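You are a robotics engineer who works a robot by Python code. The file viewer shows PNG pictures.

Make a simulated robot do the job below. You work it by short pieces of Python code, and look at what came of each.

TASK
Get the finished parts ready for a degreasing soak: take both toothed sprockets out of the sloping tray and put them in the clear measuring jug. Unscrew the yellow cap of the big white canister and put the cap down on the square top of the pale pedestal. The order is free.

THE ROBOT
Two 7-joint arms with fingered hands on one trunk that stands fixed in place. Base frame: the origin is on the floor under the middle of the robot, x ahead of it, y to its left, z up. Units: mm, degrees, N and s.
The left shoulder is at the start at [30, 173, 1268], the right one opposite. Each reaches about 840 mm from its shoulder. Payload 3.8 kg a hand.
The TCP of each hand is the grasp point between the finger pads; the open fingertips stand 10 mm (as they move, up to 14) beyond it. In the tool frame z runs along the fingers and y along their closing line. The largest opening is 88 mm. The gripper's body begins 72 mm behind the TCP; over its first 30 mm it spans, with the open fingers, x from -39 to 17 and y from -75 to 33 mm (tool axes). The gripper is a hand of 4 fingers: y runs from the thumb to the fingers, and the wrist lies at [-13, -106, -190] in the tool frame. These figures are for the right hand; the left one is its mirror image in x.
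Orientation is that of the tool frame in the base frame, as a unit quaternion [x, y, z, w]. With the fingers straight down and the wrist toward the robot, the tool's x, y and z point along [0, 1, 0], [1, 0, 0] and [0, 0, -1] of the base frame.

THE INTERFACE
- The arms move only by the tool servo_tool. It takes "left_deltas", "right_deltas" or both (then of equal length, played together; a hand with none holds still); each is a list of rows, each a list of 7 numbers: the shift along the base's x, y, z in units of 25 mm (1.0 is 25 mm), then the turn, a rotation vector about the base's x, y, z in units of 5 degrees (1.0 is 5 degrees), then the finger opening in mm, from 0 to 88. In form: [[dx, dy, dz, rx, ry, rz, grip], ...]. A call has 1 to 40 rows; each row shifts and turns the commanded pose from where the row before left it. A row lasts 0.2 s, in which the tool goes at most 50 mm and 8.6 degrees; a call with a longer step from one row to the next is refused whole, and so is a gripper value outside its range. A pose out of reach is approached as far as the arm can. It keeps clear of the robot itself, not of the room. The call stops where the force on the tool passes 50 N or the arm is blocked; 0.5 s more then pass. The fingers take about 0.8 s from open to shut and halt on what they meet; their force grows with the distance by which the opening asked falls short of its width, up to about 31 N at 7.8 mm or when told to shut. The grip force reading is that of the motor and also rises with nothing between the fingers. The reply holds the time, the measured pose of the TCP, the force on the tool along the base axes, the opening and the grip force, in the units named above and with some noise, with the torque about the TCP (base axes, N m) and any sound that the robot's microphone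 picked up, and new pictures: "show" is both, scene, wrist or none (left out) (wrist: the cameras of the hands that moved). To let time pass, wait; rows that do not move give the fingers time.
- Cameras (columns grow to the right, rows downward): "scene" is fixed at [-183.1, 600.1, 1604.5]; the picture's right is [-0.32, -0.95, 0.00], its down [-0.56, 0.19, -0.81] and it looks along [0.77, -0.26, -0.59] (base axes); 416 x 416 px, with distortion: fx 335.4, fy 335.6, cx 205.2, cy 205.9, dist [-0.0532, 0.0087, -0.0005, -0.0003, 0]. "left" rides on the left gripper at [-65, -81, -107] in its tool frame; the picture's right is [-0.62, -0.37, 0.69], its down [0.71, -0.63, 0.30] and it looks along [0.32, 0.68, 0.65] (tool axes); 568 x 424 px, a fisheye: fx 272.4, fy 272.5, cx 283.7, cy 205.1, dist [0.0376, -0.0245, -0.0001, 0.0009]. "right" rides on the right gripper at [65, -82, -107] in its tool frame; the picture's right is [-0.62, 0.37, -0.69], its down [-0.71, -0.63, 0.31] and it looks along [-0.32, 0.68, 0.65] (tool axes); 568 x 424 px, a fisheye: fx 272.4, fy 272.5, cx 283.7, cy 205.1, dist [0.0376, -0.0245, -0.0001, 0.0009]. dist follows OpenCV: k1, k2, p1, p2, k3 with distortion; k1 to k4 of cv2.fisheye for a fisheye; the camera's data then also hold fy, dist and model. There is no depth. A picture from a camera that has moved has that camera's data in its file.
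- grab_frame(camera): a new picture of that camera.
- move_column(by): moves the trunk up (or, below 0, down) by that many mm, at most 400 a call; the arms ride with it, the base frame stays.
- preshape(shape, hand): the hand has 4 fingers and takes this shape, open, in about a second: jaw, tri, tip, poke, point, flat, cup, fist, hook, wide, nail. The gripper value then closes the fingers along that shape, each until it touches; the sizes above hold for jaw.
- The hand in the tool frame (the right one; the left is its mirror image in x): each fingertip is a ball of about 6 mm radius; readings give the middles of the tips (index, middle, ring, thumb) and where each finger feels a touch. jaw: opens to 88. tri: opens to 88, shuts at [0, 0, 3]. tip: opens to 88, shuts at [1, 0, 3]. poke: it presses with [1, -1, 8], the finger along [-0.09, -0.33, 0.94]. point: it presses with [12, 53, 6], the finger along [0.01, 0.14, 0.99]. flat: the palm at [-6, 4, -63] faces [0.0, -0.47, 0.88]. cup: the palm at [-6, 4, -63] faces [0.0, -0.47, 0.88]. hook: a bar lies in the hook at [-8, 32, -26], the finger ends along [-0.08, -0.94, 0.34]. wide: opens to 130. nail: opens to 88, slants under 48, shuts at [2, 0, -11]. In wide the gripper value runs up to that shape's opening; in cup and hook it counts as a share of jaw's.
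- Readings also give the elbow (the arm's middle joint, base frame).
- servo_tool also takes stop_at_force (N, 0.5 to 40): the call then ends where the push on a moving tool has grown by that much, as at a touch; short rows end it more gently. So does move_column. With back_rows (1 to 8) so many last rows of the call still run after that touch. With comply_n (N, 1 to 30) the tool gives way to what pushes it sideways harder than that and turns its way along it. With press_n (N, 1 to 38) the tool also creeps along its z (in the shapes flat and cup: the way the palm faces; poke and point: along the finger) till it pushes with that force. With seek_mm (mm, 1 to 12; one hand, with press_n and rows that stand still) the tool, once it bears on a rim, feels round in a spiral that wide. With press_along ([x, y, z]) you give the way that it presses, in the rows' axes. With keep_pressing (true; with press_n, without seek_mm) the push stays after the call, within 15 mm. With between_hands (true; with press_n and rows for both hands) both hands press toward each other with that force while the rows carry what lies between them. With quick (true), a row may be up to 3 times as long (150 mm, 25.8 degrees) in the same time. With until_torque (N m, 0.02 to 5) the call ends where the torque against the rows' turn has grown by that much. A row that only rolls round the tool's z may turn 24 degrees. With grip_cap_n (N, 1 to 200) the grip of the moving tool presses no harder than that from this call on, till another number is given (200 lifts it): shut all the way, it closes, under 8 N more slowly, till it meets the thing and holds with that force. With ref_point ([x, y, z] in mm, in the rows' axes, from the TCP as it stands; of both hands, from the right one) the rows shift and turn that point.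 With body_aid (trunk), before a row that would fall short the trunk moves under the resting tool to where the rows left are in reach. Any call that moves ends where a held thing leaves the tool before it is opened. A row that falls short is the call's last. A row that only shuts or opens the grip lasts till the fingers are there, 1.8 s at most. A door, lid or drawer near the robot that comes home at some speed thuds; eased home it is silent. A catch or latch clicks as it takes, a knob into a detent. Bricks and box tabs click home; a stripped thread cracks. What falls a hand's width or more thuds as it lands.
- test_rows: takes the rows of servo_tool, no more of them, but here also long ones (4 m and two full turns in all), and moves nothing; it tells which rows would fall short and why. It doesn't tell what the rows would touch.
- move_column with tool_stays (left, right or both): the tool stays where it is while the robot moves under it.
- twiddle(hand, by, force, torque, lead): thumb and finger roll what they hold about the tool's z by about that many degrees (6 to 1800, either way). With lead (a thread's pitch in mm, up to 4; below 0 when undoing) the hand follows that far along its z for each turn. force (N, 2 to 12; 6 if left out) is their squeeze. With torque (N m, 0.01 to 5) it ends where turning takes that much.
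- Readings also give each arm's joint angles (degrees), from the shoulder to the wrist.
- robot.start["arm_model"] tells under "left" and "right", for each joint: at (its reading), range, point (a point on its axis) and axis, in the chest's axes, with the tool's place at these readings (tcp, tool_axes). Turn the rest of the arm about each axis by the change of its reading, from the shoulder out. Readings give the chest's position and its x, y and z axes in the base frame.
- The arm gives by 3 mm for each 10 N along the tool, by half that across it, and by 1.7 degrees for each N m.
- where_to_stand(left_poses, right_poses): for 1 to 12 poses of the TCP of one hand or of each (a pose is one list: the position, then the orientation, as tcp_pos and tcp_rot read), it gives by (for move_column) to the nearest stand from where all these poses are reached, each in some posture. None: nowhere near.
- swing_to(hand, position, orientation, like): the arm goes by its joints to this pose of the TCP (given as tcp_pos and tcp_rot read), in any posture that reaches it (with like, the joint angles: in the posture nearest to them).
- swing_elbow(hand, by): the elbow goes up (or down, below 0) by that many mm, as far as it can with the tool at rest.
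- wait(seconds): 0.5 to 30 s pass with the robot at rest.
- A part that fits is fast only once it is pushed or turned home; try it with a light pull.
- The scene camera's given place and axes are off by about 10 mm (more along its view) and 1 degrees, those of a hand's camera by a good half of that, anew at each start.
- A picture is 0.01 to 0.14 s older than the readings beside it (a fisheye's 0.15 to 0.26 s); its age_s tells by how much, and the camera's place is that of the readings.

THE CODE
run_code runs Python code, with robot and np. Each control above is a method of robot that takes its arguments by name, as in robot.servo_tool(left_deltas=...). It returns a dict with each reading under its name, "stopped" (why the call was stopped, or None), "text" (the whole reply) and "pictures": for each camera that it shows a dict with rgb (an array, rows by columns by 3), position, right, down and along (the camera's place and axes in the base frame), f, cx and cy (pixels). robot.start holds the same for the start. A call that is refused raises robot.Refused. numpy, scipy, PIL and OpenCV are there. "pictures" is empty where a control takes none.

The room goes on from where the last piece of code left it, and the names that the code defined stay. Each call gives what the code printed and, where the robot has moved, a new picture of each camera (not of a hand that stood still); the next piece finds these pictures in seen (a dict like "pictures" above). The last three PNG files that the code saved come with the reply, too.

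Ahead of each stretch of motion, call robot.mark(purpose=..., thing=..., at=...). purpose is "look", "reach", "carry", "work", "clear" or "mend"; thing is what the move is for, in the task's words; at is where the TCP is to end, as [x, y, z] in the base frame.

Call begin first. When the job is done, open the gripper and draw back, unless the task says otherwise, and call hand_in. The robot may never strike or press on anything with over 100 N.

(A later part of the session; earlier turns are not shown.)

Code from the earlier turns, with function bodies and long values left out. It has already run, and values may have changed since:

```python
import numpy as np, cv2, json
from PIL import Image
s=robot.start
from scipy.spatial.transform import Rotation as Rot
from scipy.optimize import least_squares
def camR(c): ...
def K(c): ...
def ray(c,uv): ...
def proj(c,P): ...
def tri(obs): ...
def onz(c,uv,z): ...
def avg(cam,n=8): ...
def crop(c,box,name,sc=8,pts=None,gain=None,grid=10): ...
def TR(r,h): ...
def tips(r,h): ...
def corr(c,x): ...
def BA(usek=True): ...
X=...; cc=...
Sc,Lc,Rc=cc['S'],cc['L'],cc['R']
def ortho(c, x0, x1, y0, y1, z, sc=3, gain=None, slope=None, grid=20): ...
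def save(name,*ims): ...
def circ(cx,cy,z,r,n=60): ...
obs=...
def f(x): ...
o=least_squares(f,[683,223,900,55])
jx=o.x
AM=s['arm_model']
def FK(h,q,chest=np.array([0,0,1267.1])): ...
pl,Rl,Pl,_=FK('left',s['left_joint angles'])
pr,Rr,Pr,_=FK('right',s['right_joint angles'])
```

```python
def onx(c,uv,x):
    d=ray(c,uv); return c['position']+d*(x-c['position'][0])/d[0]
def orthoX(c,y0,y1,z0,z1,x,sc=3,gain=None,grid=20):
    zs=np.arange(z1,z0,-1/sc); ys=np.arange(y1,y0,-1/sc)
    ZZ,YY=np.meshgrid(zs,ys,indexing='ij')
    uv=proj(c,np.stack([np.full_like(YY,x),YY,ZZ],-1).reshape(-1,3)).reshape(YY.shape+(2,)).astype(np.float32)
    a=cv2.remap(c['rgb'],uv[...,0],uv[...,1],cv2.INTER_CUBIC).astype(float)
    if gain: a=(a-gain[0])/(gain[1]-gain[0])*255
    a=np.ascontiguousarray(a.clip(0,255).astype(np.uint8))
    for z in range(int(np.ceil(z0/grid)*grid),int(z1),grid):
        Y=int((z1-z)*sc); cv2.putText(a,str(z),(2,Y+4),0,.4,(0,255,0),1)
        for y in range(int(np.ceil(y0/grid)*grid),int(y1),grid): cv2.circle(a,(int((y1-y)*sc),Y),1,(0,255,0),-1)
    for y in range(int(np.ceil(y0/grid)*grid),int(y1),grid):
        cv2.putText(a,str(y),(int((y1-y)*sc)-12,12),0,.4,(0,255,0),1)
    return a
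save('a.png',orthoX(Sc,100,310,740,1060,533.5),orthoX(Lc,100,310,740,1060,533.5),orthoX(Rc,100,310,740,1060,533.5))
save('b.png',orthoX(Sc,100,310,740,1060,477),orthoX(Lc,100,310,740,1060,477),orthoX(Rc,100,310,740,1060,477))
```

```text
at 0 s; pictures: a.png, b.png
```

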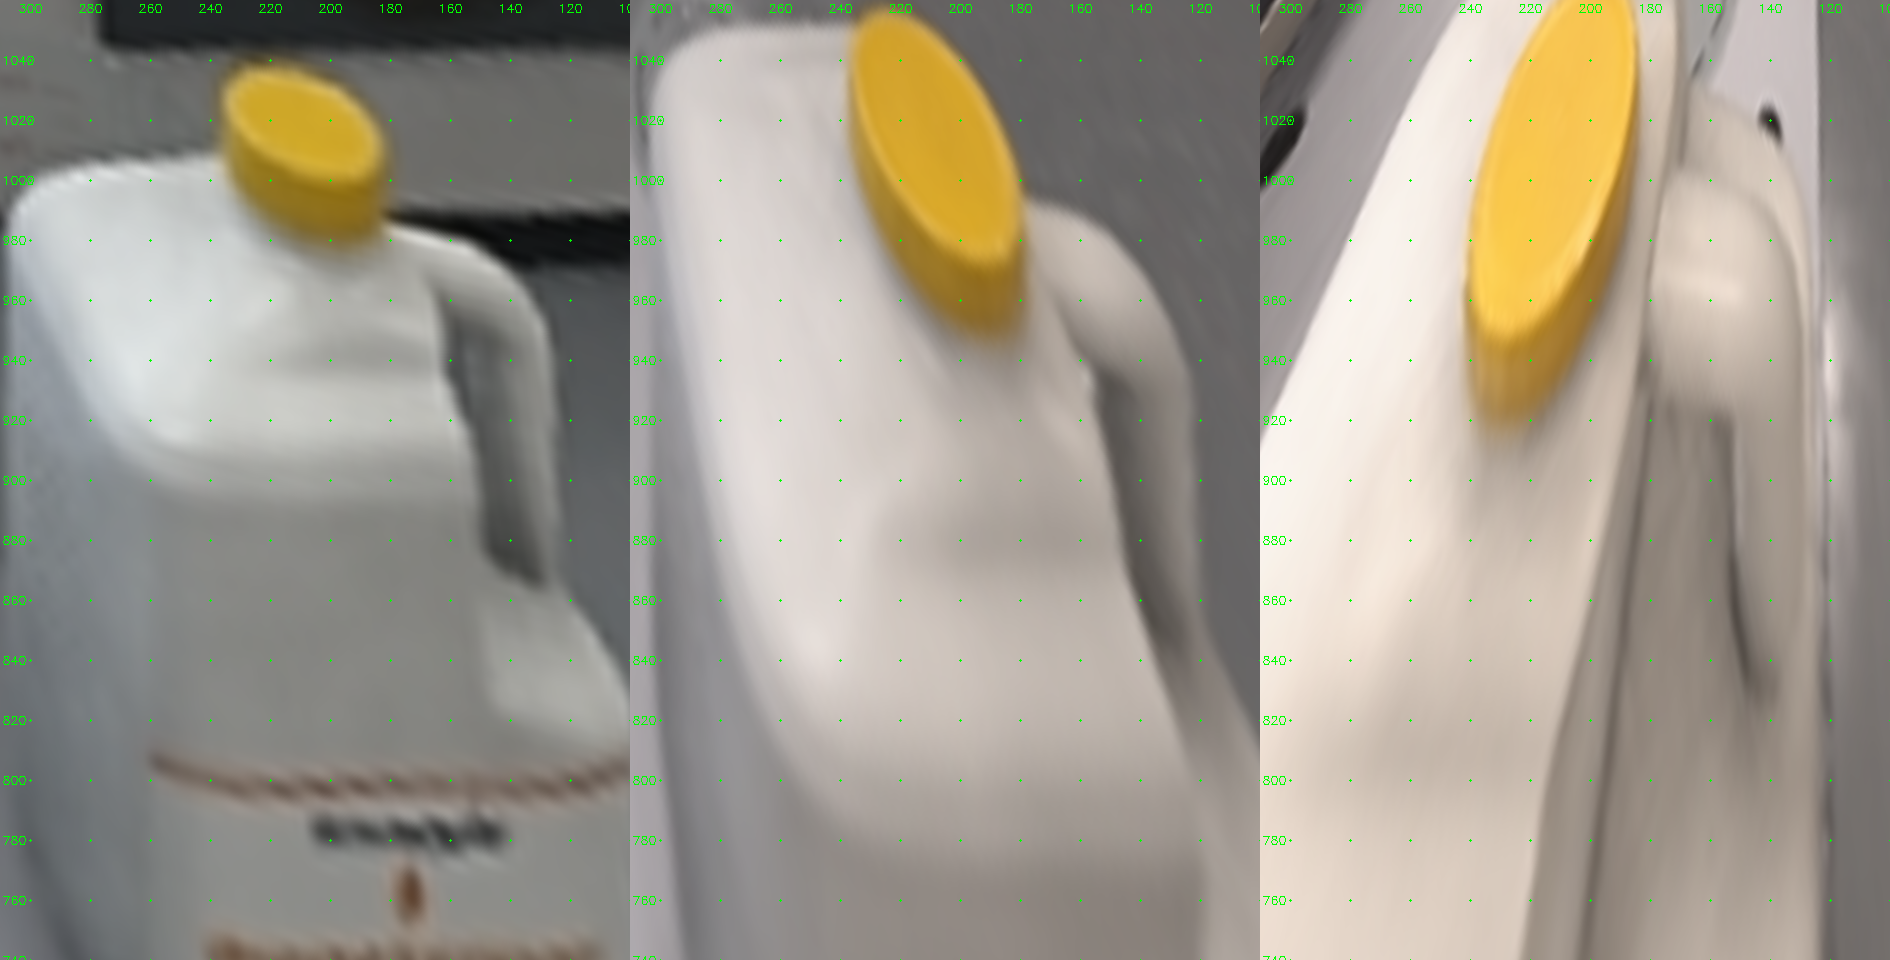

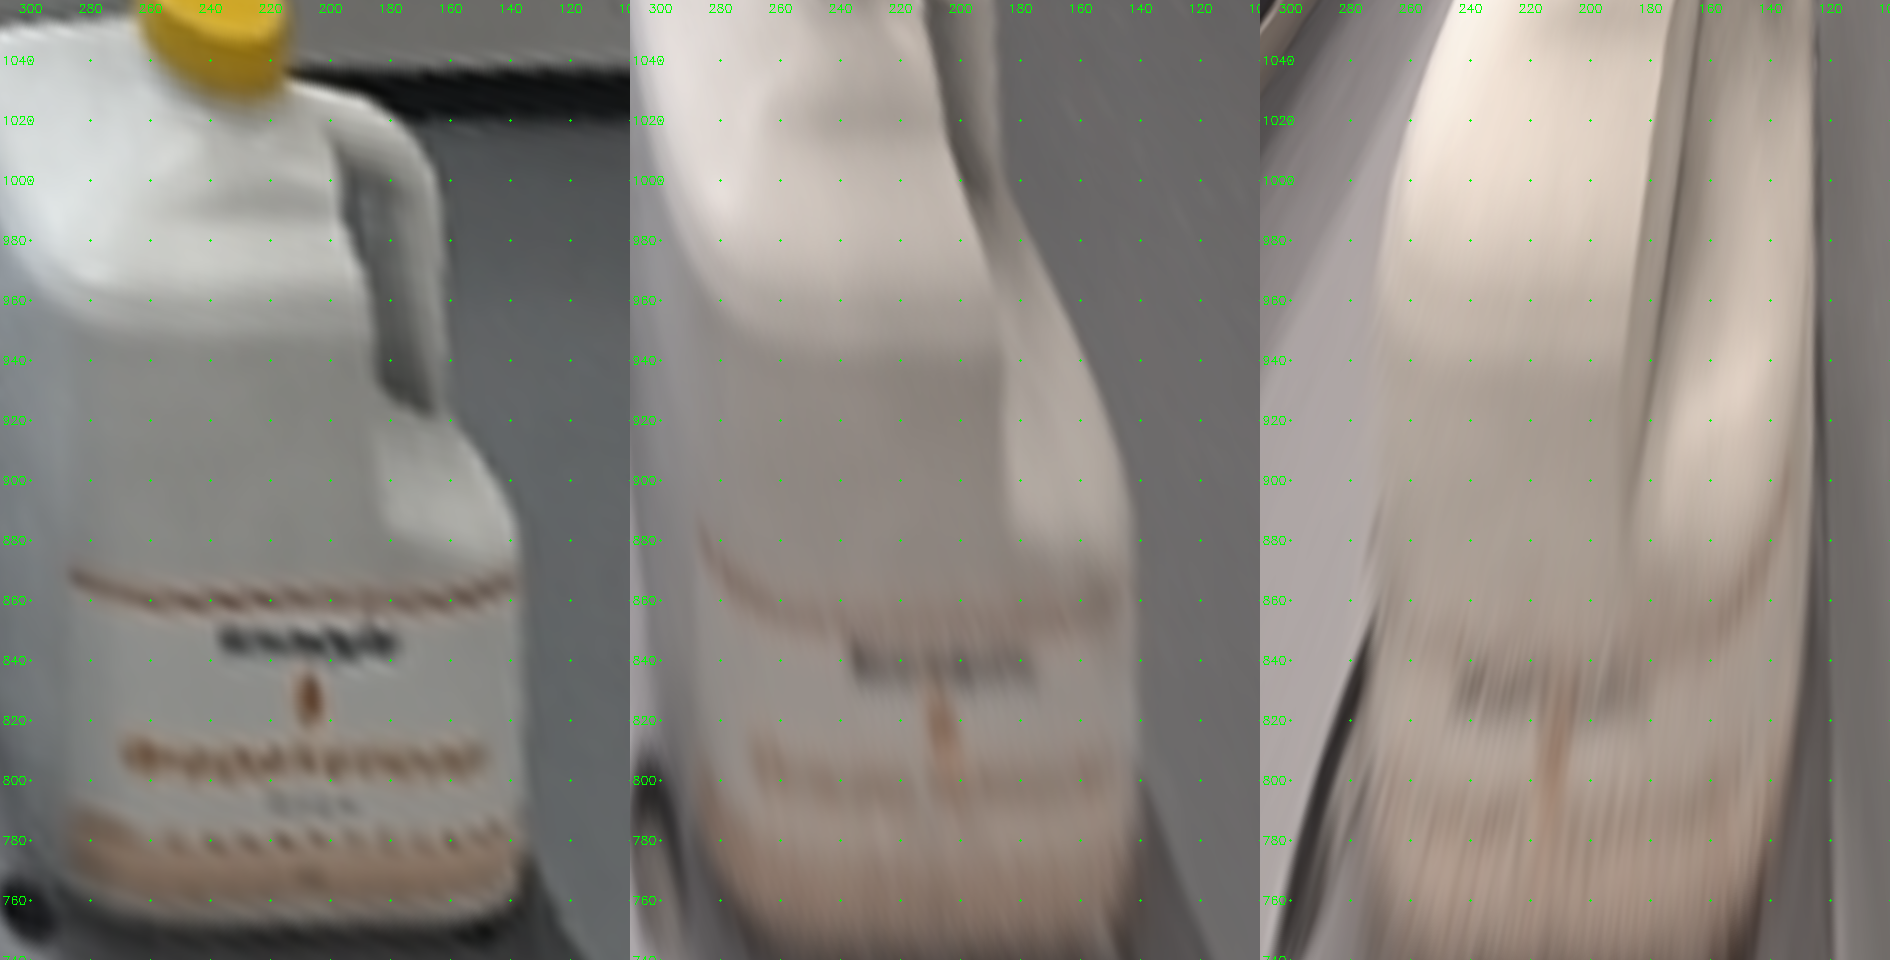

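```python
from scipy.optimize import minimize
def seg(a,b,r0,r1,n):
    return [list(np.array(a)+(np.array(b)-np.array(a))*t)+[r0+(r1-r0)*t] for t in np.linspace(0,1,n)]
def hand_spheres(h,w):
    # right hand figures, mirrored for the left
    S=[];t=w/2+6
    for x in (5,-9,-23):
        S+=seg([x,t,3],[x,t*.6+24,-22],6.5,8,4)+seg([x,t*.6+24,-22],[x,22,-66],8,11,4)
        S+=seg([x,20,-68],[x*.5-7,-45,-112],11,20,5)
    S+=seg([0,-t,2],[0,-t*.6-17,-35],6.5,9,4)+seg([0,-t*.6-17,-35],[0,-35,-75],10,17,4)+seg([0,-35,-75],[-10,-50,-105],17,22,3)
    ax=np.array([0,.6,.8]);c=np.array([-13,-64,-134.])
    for a in np.linspace(0,2*np.pi,10,endpoint=False):
        S+=[list(c+ax*12+27*(np.cos(a)*np.array([1,0,0])+np.sin(a)*np.array([0,.8,-.6])))+[12]]
    S+=seg(c-ax*15,[-13,-106,-190],38,38,3)
    S+=[[69,-90,-115,20]]+seg([60,-88,-118],[10,-70,-130],8,8,5)
    S=np.array(S,float)
    if h=='left': S[:,0]*=-1
    return S
def body(h,q,cz,w=44):
    p,R,Pj,A=FK(h,q,np.array([0,0,cz]))
    S=hand_spheres(h,w); H=np.c_[S[:,:3]@R.T+p,S[:,3]]
    F=np.array(seg(Pj[5],Pj[4],36,40,8)+seg(Pj[5]-A[5]*18,Pj[5]+A[5]*18,41,41,3)+seg(Pj[4],Pj[3],42,55,4)+seg(Pj[3],Pj[1],55,60,7))
    return H,F,p,R,Pj
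def sd_box(P,lo,hi,r):
    c=(np.array(lo)+hi)/2;e=(np.array(hi)-lo)/2-r;d=np.abs(P-c)-e
    return np.linalg.norm(np.maximum(d,0),axis=1)+np.minimum(d.max(1),0)-r
def sd_cyl(P,cx,cy,r,z0,z1):
    d=np.c_[np.hypot(P[:,0]-cx,P[:,1]-cy)-r,np.abs(P[:,2]-(z0+z1)/2)-(z1-z0)/2]
    return np.linalg.norm(np.maximum(d,0),axis=1)+np.minimum(d.max(1),0)
def sd_can(P,handle=True):
    d=[sd_box(P,[472,172,730],[595,294,970],18),sd_box(P,[472,127,730],[595,294,890],18),sd_box(P,[497,170,900],[570,255,990],18),sd_cyl(P,533.5,209.8,23.5,980,1019)]
    if handle: d+=[sd_box(P,[521,126,870],[546,147,975],10),sd_box(P,[521,130,958],[546,190,981],10)]
    return np.min(d,0)
JX,JY=682.5,223
def sd_jug(P):
    r=np.hypot(P[:,0]-JX,P[:,1]-JY);a=np.array([47,750.]);b=np.array([58,889.]);Q=np.c_[r,P[:,2]]
    t=np.clip((Q-a)@(b-a)/((b-a)@(b-a)),0,1)
    return np.linalg.norm(Q-a-t[:,None]*(b-a),axis=1)-1
def sd_jh(P): return sd_box(P,[670,280,790],[696,322,886],5)
RNG=np.array(AM['left']['range'])
def Rtool(yaw,pitch=0,roll=0):
    # yaw: heading of tool y; pitch>0: fingers lean away from the wrist side (about tool x); roll about tool y
    R0=np.array([[0,1,0],[1,0,0],[0,0,-1.]])
    return Rot.from_euler('z',yaw,degrees=True).as_matrix()@R0@Rot.from_euler('XY',[-pitch,roll],degrees=True).as_matrix()
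def IK(h,p,R,cz,q0,el=None,wq=1e-3):
    def f(q):
        pp,RR,Pj,A=FK(h,q,np.array([0,0,cz]))
        r=[pp-p,np.degrees(Rot.from_matrix(RR@R.T).as_rotvec())*3,(q-q0)*wq]
        if el is not None: r.append((Pj[3]-el)*.01)
        return np.concatenate(r)
    rg=np.array(AM[h]['range'])
    o=least_squares(f,np.clip(q0,rg[:,0]+1,rg[:,1]-1),bounds=(rg[:,0],rg[:,1]))
    return o.x,np.linalg.norm(o.fun[:6])
q0=np.array(s['left_joint angles'])
for yaw in (40,55,70,85):
  for pitch in (-10,0,10):
    for cz in (1100,):
      p=np.array([JX,JY,830]);R=Rtool(yaw,pitch)
      out=[]
      for el in ([300,170,1400],[300,400,1200]):
        q,e=IK('left',p,R,cz,q0,np.array(el))
        H,F,pp,RR,Pj=body('left',q,cz)
        out.append((round(e,1),q.round(0).tolist(),'can',round((sd_can(H[:,:3])-H[:,3]).min()),round((sd_can(F[:,:3])-F[:,3]).min()),'jug',round((sd_jug(H[:,:3])-H[:,3]).min())))
      print(yaw,pitch,cz,out)
print(robot.where_to_stand(left_poses=[[JX,JY,830]+Rot.from_matrix(Rtool(60)).as_quat().tolist()]))
```

```text
40 -10 1100 [(np.float64(0.1), [-5.0, 74.0, -23.0, 49.0, -24.0, 39.0, 55.0], 'can', 14, 14, 'jug', -4), (np.float64(0.0), [18.0, 77.0, 40.0, 49.0, -92.0, 61.0, 73.0], 'can', 14, -1, 'jug', -4)]
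40 0 1100 [(np.float64(0.0), [-8.0, 70.0, -21.0, 61.0, 128.0, -31.0, -98.0], 'can', -8, 1, 'jug', -1), (np.float64(0.0), [21.0, 75.0, 40.0, 61.0, 72.0, -60.0, -91.0], 'can', -8, -14, 'jug', -1)]
40 10 1100 [(np.float64(0.0), [-10.0, 69.0, -19.0, 70.0, 97.0, -31.0, -67.0], 'can', -25, -26, 'jug', -4), (np.float64(0.0), [22.0, 75.0, 39.0, 70.0, 57.0, -63.0, -77.0], 'can', -25, -25, 'jug', -4)]
55 -10 1100 [(np.float64(0.1), [-5.0, 77.0, -21.0, 42.0, -29.0, 50.0, 72.0], 'can', 19, 19, 'jug', -4), (np.float64(0.1), [15.0, 81.0, 41.0, 41.0, -92.0, 68.0, 84.0], 'can', 19, 3, 'jug', -4)]
55 0 1100 [(np.float64(0.1), [-8.0, 75.0, -19.0, 52.0, 130.0, -45.0, -89.0], 'can', 5, 20, 'jug', -1), (np.float64(0.0), [16.0, 79.0, 41.0, 52.0, 74.0, -70.0, -83.0], 'can', 5, -7, 'jug', -1)]
55 10 1100 [(np.float64(0.0), [-10.0, 75.0, -17.0, 59.0, 110.0, -46.0, -70.0], 'can', -1, 5, 'jug', -4), (np.float64(0.0), [16.0, 80.0, 40.0, 59.0, 61.0, -74.0, -73.0], 'can', -1, -10, 'jug', -4)]
70 -10 1100 [(np.float64(0.2), [-3.0, 84.0, -19.0, 26.0, 150.0, -64.0, -97.0], 'can', 26, 19, 'jug', -4), (np.float64(0.2), [9.0, 87.0, 41.0, 26.0, 89.0, -76.0, -90.0], 'can', 26, 2, 'jug', -4)]
70 0 1100 [(np.float64(0.1), [-6.0, 82.0, -17.0, 36.0, 135.0, -61.0, -84.0], 'can', 19, 30, 'jug', -1), (np.float64(0.1), [10.0, 86.0, 41.0, 36.0, 77.0, -78.0, -79.0], 'can', 19, -1, 'jug', -1)]
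70 10 1100 [(np.float64(0.1), [-8.0, 83.0, -15.0, 40.0, 120.0, -63.0, -73.0], 'can', 19, 29, 'jug', -4), (np.float64(0.1), [9.0, 87.0, 41.0, 40.0, 66.0, -82.0, -72.0], 'can', 19, 5, 'jug', -4)]
85 -10 1100 [(np.float64(8.5), [1.0, 90.0, 4.0, 13.0, 128.0, -77.0, -84.0], 'can', 23, 9, 'jug', -7), (np.float64(8.5), [2.0, 90.0, 10.0, 13.0, 121.0, -77.0, -84.0], 'can', 23, 7, 'jug', -7)]
85 0 1100 [(np.float64(9.0), [-2.0, 92.0, 3.0, 13.0, 119.0, -78.0, -79.0], 'can', 23, 20, 'jug', -4), (np.float64(9.0), [-1.0, 92.0, 9.0, 13.0, 113.0, -79.0, -79.0], 'can', 23, 18, 'jug', -4)]
85 10 1100 [(np.float64(11.4), [-4.0, 95.0, 3.0, 13.0, 109.0, -80.0, -74.0], 'can', 28, 18, 'jug', -4), (np.float64(11.4), [-1.0, 95.0, 23.0, 13.0, 89.0, -83.0, -74.0], 'can', 28, 14, 'jug', -4)]
{'stopped': None, 'text': 'by: -200.0', 'by': -200.0, 'pictures': {}}
at 0 s; pictures: scene
```

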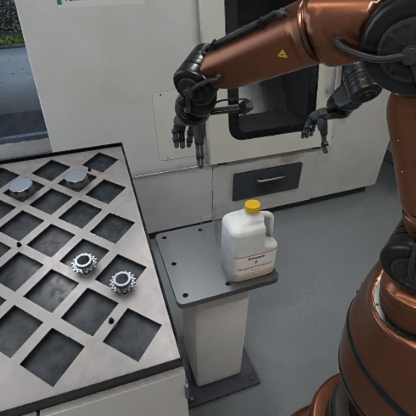

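```python
import time
SH=np.array([29.7,173.3,0.3])
res=[]
Sp=hand_spheres('left',46)
for z in (830,850):
  for yaw in range(-150,100,10):
    for pitch in (-25,-15,-5,5,15):
      for roll in (-24,-16,-8,0,8,16,24):
        R=Rtool(yaw,pitch,roll)
        best=None
        W=np.array([JX,JY,z])+R@np.array([13,-106,-190])
        if np.hypot(W[0]-30,W[1]-173)>625: continue
        H0=Sp[:,:3]@R.T
        for dx in (-12,-6,0,6,12):
          for dy in (-12,-6,0,6,12):
            p=np.array([JX+dx,JY+dy,z])
            if np.hypot(W[0]+dx-30,W[1]+dy-173)>612: continue
            P=H0+p
            cj=(np.minimum(sd_jug(P),sd_jh(P))-Sp[:,3]).min()
            sp=p+R[:,2]*15; cj=min(cj,47+11*(sp[2]-750)/139-35-np.hypot(sp[0]-JX,sp[1]-JY))
            if best is None or cj>best[0]: best=(cj,p)
        if best is None or best[0]<0: continue
        cc_=(sd_can(H0+best[1])-Sp[:,3]).min()
        if cc_>8: res.append((z,yaw,pitch,roll,round(best[0],1),round(cc_),best[1][:2].tolist()))
for z in (830,850):
    r=[a for a in res if a[0]==z]; print(len(r),sorted(set(a[1] for a in r)))
    for a in sorted(r,key=lambda a:-a[4])[:15]: print(a)
    for a in sorted([a for a in r if a[1]<0],key=lambda a:-a[4])[:8]: print(a)
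r=robot.test_rows(left_deltas=[[0,7,-6,0,0,10,60]]); print(r)
```

```text
49 [-10, 0, 10, 20, 30, 40, 50, 60, 70, 80, 90]
(830, 50, -5, 8, np.float64(4.3), 18, [676.5, 217.0])
(830, 20, -15, 16, np.float64(4.2), 30, [676.5, 217.0])
(830, 40, -5, 8, np.float64(4.0), 12, [676.5, 217.0])
(830, 50, -5, 0, np.float64(3.8), 10, [682.5, 211.0])
(830, 10, -15, 16, np.float64(3.7), 24, [676.5, 217.0])
(830, 20, -15, 8, np.float64(3.4), 24, [676.5, 217.0])
(830, 30, -15, 8, np.float64(3.3), 27, [676.5, 217.0])
(830, 30, -5, 16, np.float64(3.3), 14, [676.5, 223.0])
(830, 10, -15, 8, np.float64(3.2), 23, [676.5, 217.0])
(830, 60, -5, 0, np.float64(3.0), 23, [688.5, 211.0])
(830, 80, -5, -8, np.float64(3.0), 18, [688.5, 217.0])
(830, 40, -5, 16, np.float64(2.9), 30, [682.5, 217.0])
(830, 70, -5, 0, np.float64(2.8), 23, [682.5, 217.0])
(830, 0, -15, 8, np.float64(2.6), 21, [676.5, 217.0])
(830, 30, -15, 0, np.float64(2.6), 24, [682.5, 211.0])
(830, -10, -15, 16, np.float64(2.2), 10, [670.5, 217.0])
(830, -10, -15, 8, np.float64(1.8), 14, [676.5, 217.0])
(830, -10, -15, 24, np.float64(1.7), 9, [676.5, 229.0])
84 [-20, -10, 0, 10, 20, 30, 40, 50, 60, 70, 80, 90]
(850, 50, -5, 8, np.float64(6.9), 23, [676.5, 217.0])
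(850, 30, -5, 8, np.float64(6.8), 11, [676.5, 217.0])
(850, 40, -5, 8, np.float64(6.7), 18, [676.5, 217.0])
(850, 30, -5, 24, np.float64(6.5), 29, [676.5, 223.0])
(850, 20, -5, 24, np.float64(6.1), 18, [676.5, 223.0])
(850, 20, -15, 16, np.float64(5.8), 34, [676.5, 217.0])
(850, 20, -5, 16, np.float64(5.7), 12, [676.5, 223.0])
(850, 50, -5, 0, np.float64(5.7), 15, [682.5, 211.0])
(850, 40, -5, 16, np.float64(5.6), 29, [676.5, 217.0])
(850, 10, -5, 24, np.float64(5.5), 9, [676.5, 223.0])
(850, 30, -5, 16, np.float64(5.5), 21, [676.5, 217.0])
(850, 10, -15, 16, np.float64(5.3), 31, [676.5, 217.0])
(850, 20, -15, 8, np.float64(4.9), 30, [676.5, 217.0])
(850, 30, -15, 8, np.float64(4.9), 32, [676.5, 217.0])
(850, 60, -5, 0, np.float64(4.8), 21, [682.5, 211.0])
(850, -10, -15, 24, np.float64(4.1), 18, [676.5, 223.0])
(850, -10, -15, 16, np.float64(3.8), 17, [670.5, 217.0])
(850, -10, -15, 8, np.float64(3.4), 19, [676.5, 217.0])
(850, -10, -15, 0, np.float64(2.9), 10, [670.5, 223.0])
(850, -10, -15, -8, np.float64(2.6), 13, [670.5, 223.0])
(850, -10, -15, -16, np.float64(2.1), 20, [670.5, 223.0])
(850, -20, -25, 16, np.float64(1.5), 14, [670.5, 223.0])
(850, -20, -15, -8, np.float64(1.2), 9, [670.5, 217.0])
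{'stopped': None, 'text': 'every row is in reach\nleft fingertips at the last pose, as now bent (base frame): [[446.0, 639.0, 1132.0], [436.0, 648.0, 1131.0], [425.0, 657.0, 1134.0], [378.0, 566.0, 1133.0]]', 'every row is in reach': '', 'left fingertips at the last pose, as now bent (base frame)': [[446.0, 639.0, 1132.0], [436.0, 648.0, 1131.0], [425.0, 657.0, 1134.0], [378.0, 566.0, 1133.0]], 'pictures': {}}
at 0 s; pictures: scene
```

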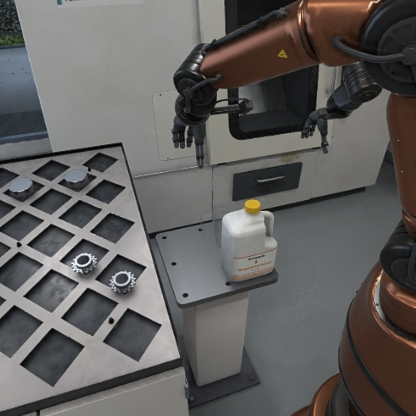

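```python
from scipy.spatial.transform import Slerp
from scipy.interpolate import CubicSpline, PchipInterpolator
cur=dict(s); LOG=[]
def upd(r):
    global cur
    cur=dict(cur); cur.update({k:v for k,v in r.items() if k not in('pictures',)}); LOG.append(dict(cur)); return r
def pose(h): return TR(cur,h)
def path(h,wps,vmax=36,wmax=7.0,n=None,blend=40,start=None,ease=True):
    # wps: list of (pos,R,grip); corners are rounded
    p0,R0=start[:2] if start else pose(h); g0=start[2] if start else GR[h]
    P=[np.array(p0,float)];Rs=[R0];G=[g0]
    for p,R,g in wps:
        P.append(P[-1] if p is None else np.array(p,float));Rs.append(Rs[-1] if R is None else R);G.append(G[-1] if g is None else g)
    P=np.array(P);RR=Rot.from_matrix(Rs)
    d=[max(np.linalg.norm(P[i+1]-P[i])/vmax,np.degrees((RR[i+1]*RR[i].inv()).magnitude())/wmax,1e-3) for i in range(len(P)-1)]
    T=np.r_[0,np.cumsum(d)]; sl=Slerp(T,RR)
    def at(t):
        hw=min(blend/vmax,t,T[-1]-t) if len(P)>2 else 0
        ts=np.clip(t+np.linspace(-hw,hw,15),0,T[-1])
        return np.array([np.interp(ts,T,P[:,k]).mean() for k in range(3)]),sl(ts).mean(),np.interp(t,T,G)
    if n is None: n=int(np.ceil(T[-1]*(1.25 if ease else 1)))+(1 if ease else 0)
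    u=np.linspace(0,1,401); v=np.minimum(1,np.minimum(u,1-u)/.2+.02) if ease else np.ones_like(u); sN=np.r_[0,np.cumsum((v[1:]+v[:-1])/2)];sN/=sN[-1]
    rows=[];pp,Rp,_=at(0);PS=[]
    for i in range(1,n+1):
        p,R,g=at(np.interp(i/n,u,sN)*T[-1])
        rows.append([*((p-pp)/25),*(np.degrees((R*Rp.inv()).as_rotvec())/5),float(g)]);pp,Rp=p,R;PS.append((p,R.as_matrix()))
    path.poses=PS
    return [[float(x) for x in r] for r in rows]
GR={'left':88,'right':88}
def brief(r=None,hs=('left','right')):
    r=cur if r is None else r
    print('t',r.get('time'),'stopped',r.get('stopped'),'chest',r.get('chest position'))
    for h in hs:
        p,R=TR(cur,h)
        print(h,p,'z',R[:,2].round(3),'yaw',round(np.degrees(np.arctan2(R[1,1],R[0,1])),1),'F',cur[h+'_ft_force'],'M',cur[h+'_moment'],'w',cur[h+'_grip_width'],'gf',cur[h+'_finger_force'],'q',cur[h+'_joint angles'],'el',cur[h+'_elbow'])
def run(left=None,right=None,**kw):
    a={}
    if left is not None: a['left_deltas']=left; GR['left']=left[-1][6]
    if right is not None: a['right_deltas']=right; GR['right']=right[-1][6]
    r=upd(robot.servo_tool(**a,**kw)); return r
tilt=Rot.from_euler('y',-6.8,degrees=True).as_matrix()
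RA=tilt@Rtool(50); print(RA[:,2])
A_top=np.array([424.7,624.5,952.5]);B_top=np.array([514.8,715,963])
RH=Rot.from_euler('x',90,degrees=True).as_matrix()@Rtool(0)
DZ=-160
lrows=path('left',[(A_top-RA[:,2]*90+[0,0,-DZ],RA,66)],n=17)
rrows=path('right',[([535,-45,929-DZ],RH,60)],n=17)
print(np.abs(np.array(lrows)).max(0),np.abs(np.array(rrows)).max(0))
print(robot.test_rows(left_deltas=lrows,right_deltas=rrows)['text'])
Q=lambda R:Rot.from_matrix(R).as_quat().tolist()
print(robot.where_to_stand(left_poses=[[676.5,217,830]+Q(Rtool(50,-5,8)),list(A_top)+Q(RA),list(B_top)+Q(RA)])['text'])
for cz in (1060,1107,1150):
  for p,R in ((B_top,RA),(B_top+[0,0,60],RA),(np.array([676.5,217,830]),Rtool(50,-5,8)),(np.array([676.5,217,1000]),Rtool(50,-5,8))):
    q,e=IK('left',p,R,cz,q0,np.array([250,300,1400]));print(cz,p,q.round(),round(e,1))
```

```text
[ 0.11840397  0.         -0.99296551]
[8.57298096e-03 5.68786115e-01 2.36580961e-01 4.15876442e-02
 9.32417523e-02 7.27316688e-01 8.77322985e+01] [1.14747429e-01 3.02304141e-01 3.68123732e-01 1.31174599e+00
 9.27028972e-04 2.78108692e-03 8.76592890e+01]
every row is in reach
left fingertips at the last pose, as now bent (base frame): [[449.0, 659.0, 1205.0], [439.0, 669.0, 1203.0], [428.0, 677.0, 1205.0], [382.0, 586.0, 1198.0]]
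right fingertips at the last pose, as now bent (base frame): [[584.0, -44.0, 1094.0], [585.0, -43.0, 1080.0], [585.0, -46.0, 1066.0], [485.0, -45.0, 1089.0]]
by: None
1060 [514.8 715.  963. ] [ 36.  53. -35.  35.  29.  40. -11.] 0.1
1060 [ 514.8  715.  1023. ] [ 39.  54. -35.  21.  25.  52.  -5.] 0.3
1060 [676.5 217.  830. ] [  -1.   73.    2.   44.  120.  -61. -104.] 0.1
1060 [ 676.5  217.  1000. ] [  -6.   64.    7.   31.  123.  -79. -119.] 0.1
1107 [514.8 715.  963. ] [ 36.  56. -36.  39.  34.  34. -15.] 0.1
1107 [ 514.8  715.  1023. ] [ 36.  53. -39.  34.  32.  42. -11.] 0.1
1107 [676.5 217.  830. ] [   1.   79.    4.   41.  116.  -59. -102.] 0.1
1107 [ 676.5  217.  1000. ] [  -3.   64.    9.   39.  118.  -74. -113.] 0.1
1150 [514.8 715.  963. ] [ 37.  59. -37.  40.  39.  30. -19.] 0.1
1150 [ 514.8  715.  1023. ] [ 35.  55. -41.  38.  37.  37. -15.] 0.1
1150 [676.5 217.  830. ] [   3.   85.    5.   34.  113.  -59. -102.] 0.1
1150 [ 676.5  217.  1000. ] [  -0.   67.   12.   43.  114.  -71. -108.] 0.1
at 0 s; pictures: scene
```

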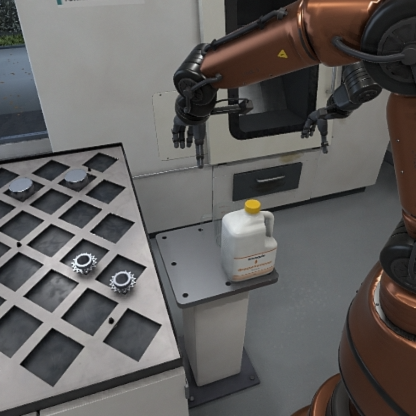

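```python
for nm,p,R in (('A',A_top,RA),('B',B_top,RA),('B5',B_top,tilt@Rtool(50,5)),('J',[676.5,217,830],Rtool(50,-5,8)),('J0',[676.5,217,830],Rtool(50,0,8)),('J40',[676.5,217,830],Rtool(40,-5,12)),('J30',[676.5,217,830],Rtool(30,-8,16)),('J60',[682,212,830],Rtool(60,0,0))):
    W=np.array(p)+R@np.array([13,-106,-190])
    print(nm,robot.where_to_stand(left_poses=[[float(a) for a in p]+Q(R)])['text'],W.round(),np.hypot(W[0]-30,W[1]-173).round())
# test from here with a long row
for p,R in ((B_top+[0,0,160],RA),(np.array([676.5,217,990]),Rtool(50,-5,8)),(np.array([676.5,217,1160]),Rtool(50,-5,8))):
    rows=path('left',[([500,400,1250],RA,50),(p,R,50)],n=30)
    print(robot.test_rows(left_deltas=rows,right_deltas=rrows+[[0,0,0,0,0,0,60]]*13)['text'][:400])
```

```text
A by: 0.0 [ 325.  552. 1132.] 480.0
B by: None [ 415.  642. 1142.] 607.0
B5 by: -100.0 [ 406.  630. 1131.] 591.0
J by: None [ 630.  140. 1028.] 601.0
J0 by: None [ 619.  127. 1020.] 591.0
J40 by: None [ 625.  139. 1027.] 596.0
J30 by: None [ 628.  143. 1029.] 599.0
J60 by: -200.0 [ 618.  127. 1020.] 590.0
every row is in reach
left fingertips at the last pose, as now bent (base frame): [[550.0, 749.0, 1126.0], [540.0, 759.0, 1124.0], [529.0, 768.0, 1126.0], [483.0, 676.0, 1119.0]]
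right fingertips at the last pose, as now bent (base frame): [[584.0, -44.0, 1094.0], [585.0, -43.0, 1080.0], [585.0, -46.0, 1066.0], [485.0, -45.0, 1089.0]]
every row is in reach
left fingertips at the last pose, as now bent (base frame): [[711.0, 252.0, 984.0], [701.0, 261.0, 984.0], [691.0, 270.0, 989.0], [644.0, 179.0, 994.0]]
right fingertips at the last pose, as now bent (base frame): [[584.0, -44.0, 1094.0], [585.0, -43.0, 1080.0], [585.0, -46.0, 1066.0], [485.0, -45.0, 1089.0]]
every row is in reach
left fingertips at the last pose, as now bent (base frame): [[711.0, 251.0, 1154.0], [701.0, 261.0, 1155.0], [691.0, 270.0, 1160.0], [644.0, 179.0, 1164.0]]
right fingertips at the last pose, as now bent (base frame): [[584.0, -44.0, 1094.0], [585.0, -43.0, 1080.0], [585.0, -46.0, 1066.0], [485.0, -45.0, 1089.0]]
at 0 s; pictures: scene
```

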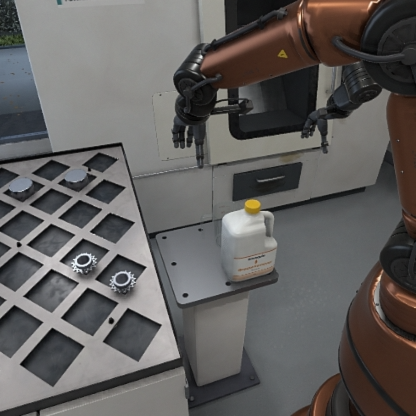

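```python
robot.mark(purpose='reach',thing='near toothed sprocket (right hand: toward the canister handle)',at=[float(a) for a in A_top])
r=upd(robot.preshape(shape='tri',hand='left')); print(r['left_fingertips'])
lrows=path('left',[(A_top-RA[:,2]*90+[0,0,-DZ],RA,66)],n=17)
rrows=path('right',[([535,-45,929-DZ],RH,60)],n=17)
r=run(lrows,rrows); brief(r); print(r['left_fingertips'],r['right_fingertips'])
S1=avg('scene',4);L1=avg('left',6);R1=avg('right',6);st1=dict(cur)
```

```text
[[-6.6, 48.2, 2.3], [7.3, 50.3, 3.1], [20.9, -5.6, -42.0], [-0.2, -50.6, 0.7]]
t 4.7 stopped None chest [-0.3, -0.3, 1267.1]
left [ 414.3  626.2 1202.7] z [ 0.113  0.001 -0.994] yaw 50.1 F [0.0, -0.9, 0.1] M [-0.02, 0.0, -0.03] w 66.3 gf 0.1 q [27.7, 19.3, -26.4, 90.3, 9.2, 15.5, -9.9] el [144.3, 347.9, 1516.2]
right [ 535.7  -45.9 1089.6] z [-0.002  1.     0.002] yaw 0.1 F [0.5, 1.1, -0.7] M [-0.01, 0.01, -0.03] w 61.0 gf 0.1 q [62.5, 90.7, 62.5, 101.7, -140.6, -14.5, 117.9] el [203.0, -420.5, 1156.6]
[[-6.5, 39.1, 3.5], [6.6, 39.6, 3.0], [21.2, -6.2, -45.7], [-0.3, -39.2, 3.2]] [[5.2, 35.9, 3.9], [-9.1, 36.3, 3.3], [-22.6, 36.8, -0.1], [-0.3, -37.0, 2.4]]
at 5 s; pictures: scene, right, left
```

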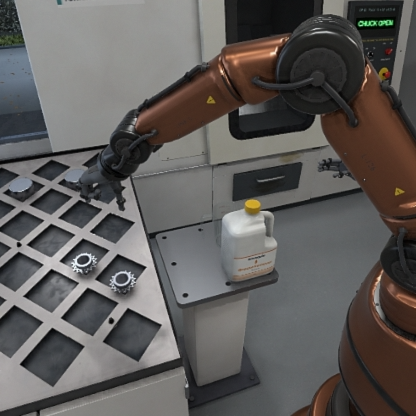

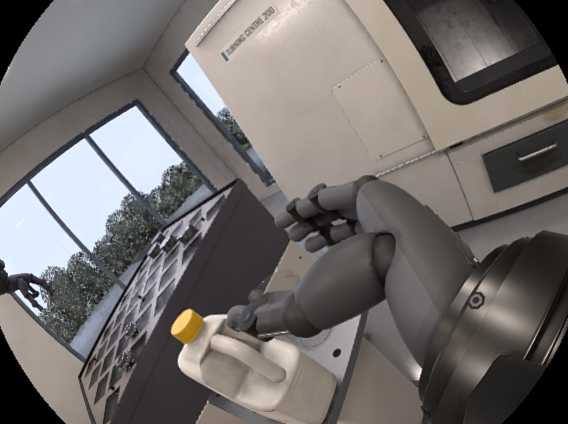

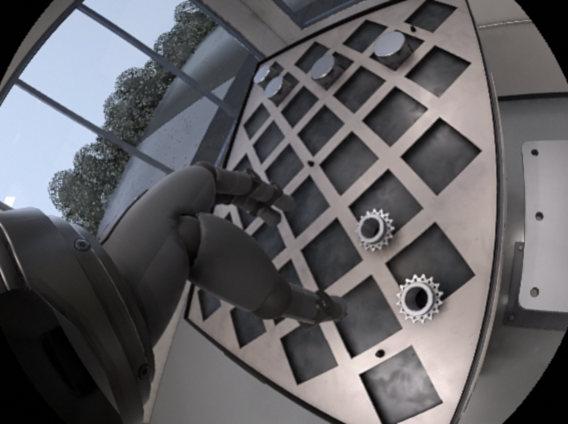

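```python
r=upd(robot.move_column(by=-160)); brief(r)
S2=avg('scene',4);L2=avg('left',6);R2=avg('right',6);st2=dict(cur)
crop(L1,(320,150,490,400),'a.png',6)
crop(L2,(240,100,540,424),'b.png',4)
crop(R2,(60,100,380,424),'c.png',4)
```

```text
t 7.2 stopped None chest [0.2, 0.2, 1108.4]
left [ 414.4  625.8 1043.2] z [ 0.114  0.003 -0.994] yaw 50.1 F [-1.1, -0.5, 0.9] M [0.0, 0.0, 0.01] w 66.5 gf 0.1 q [28.2, 19.3, -25.8, 90.2, 8.7, 15.5, -9.7] el [142.0, 346.4, 1358.5]
right [535.5 -45.2 929.7] z [-0.002  1.     0.002] yaw 0.1 F [0.0, 0.3, 0.0] M [-0.02, -0.02, 0.0] w 61.0 gf 0.1 q [62.5, 90.7, 62.5, 101.8, -140.4, -14.4, 117.7] el [205.6, -419.2, 997.4]
at 7 s; pictures: scene, right, left, a.png, b.png, c.png
```

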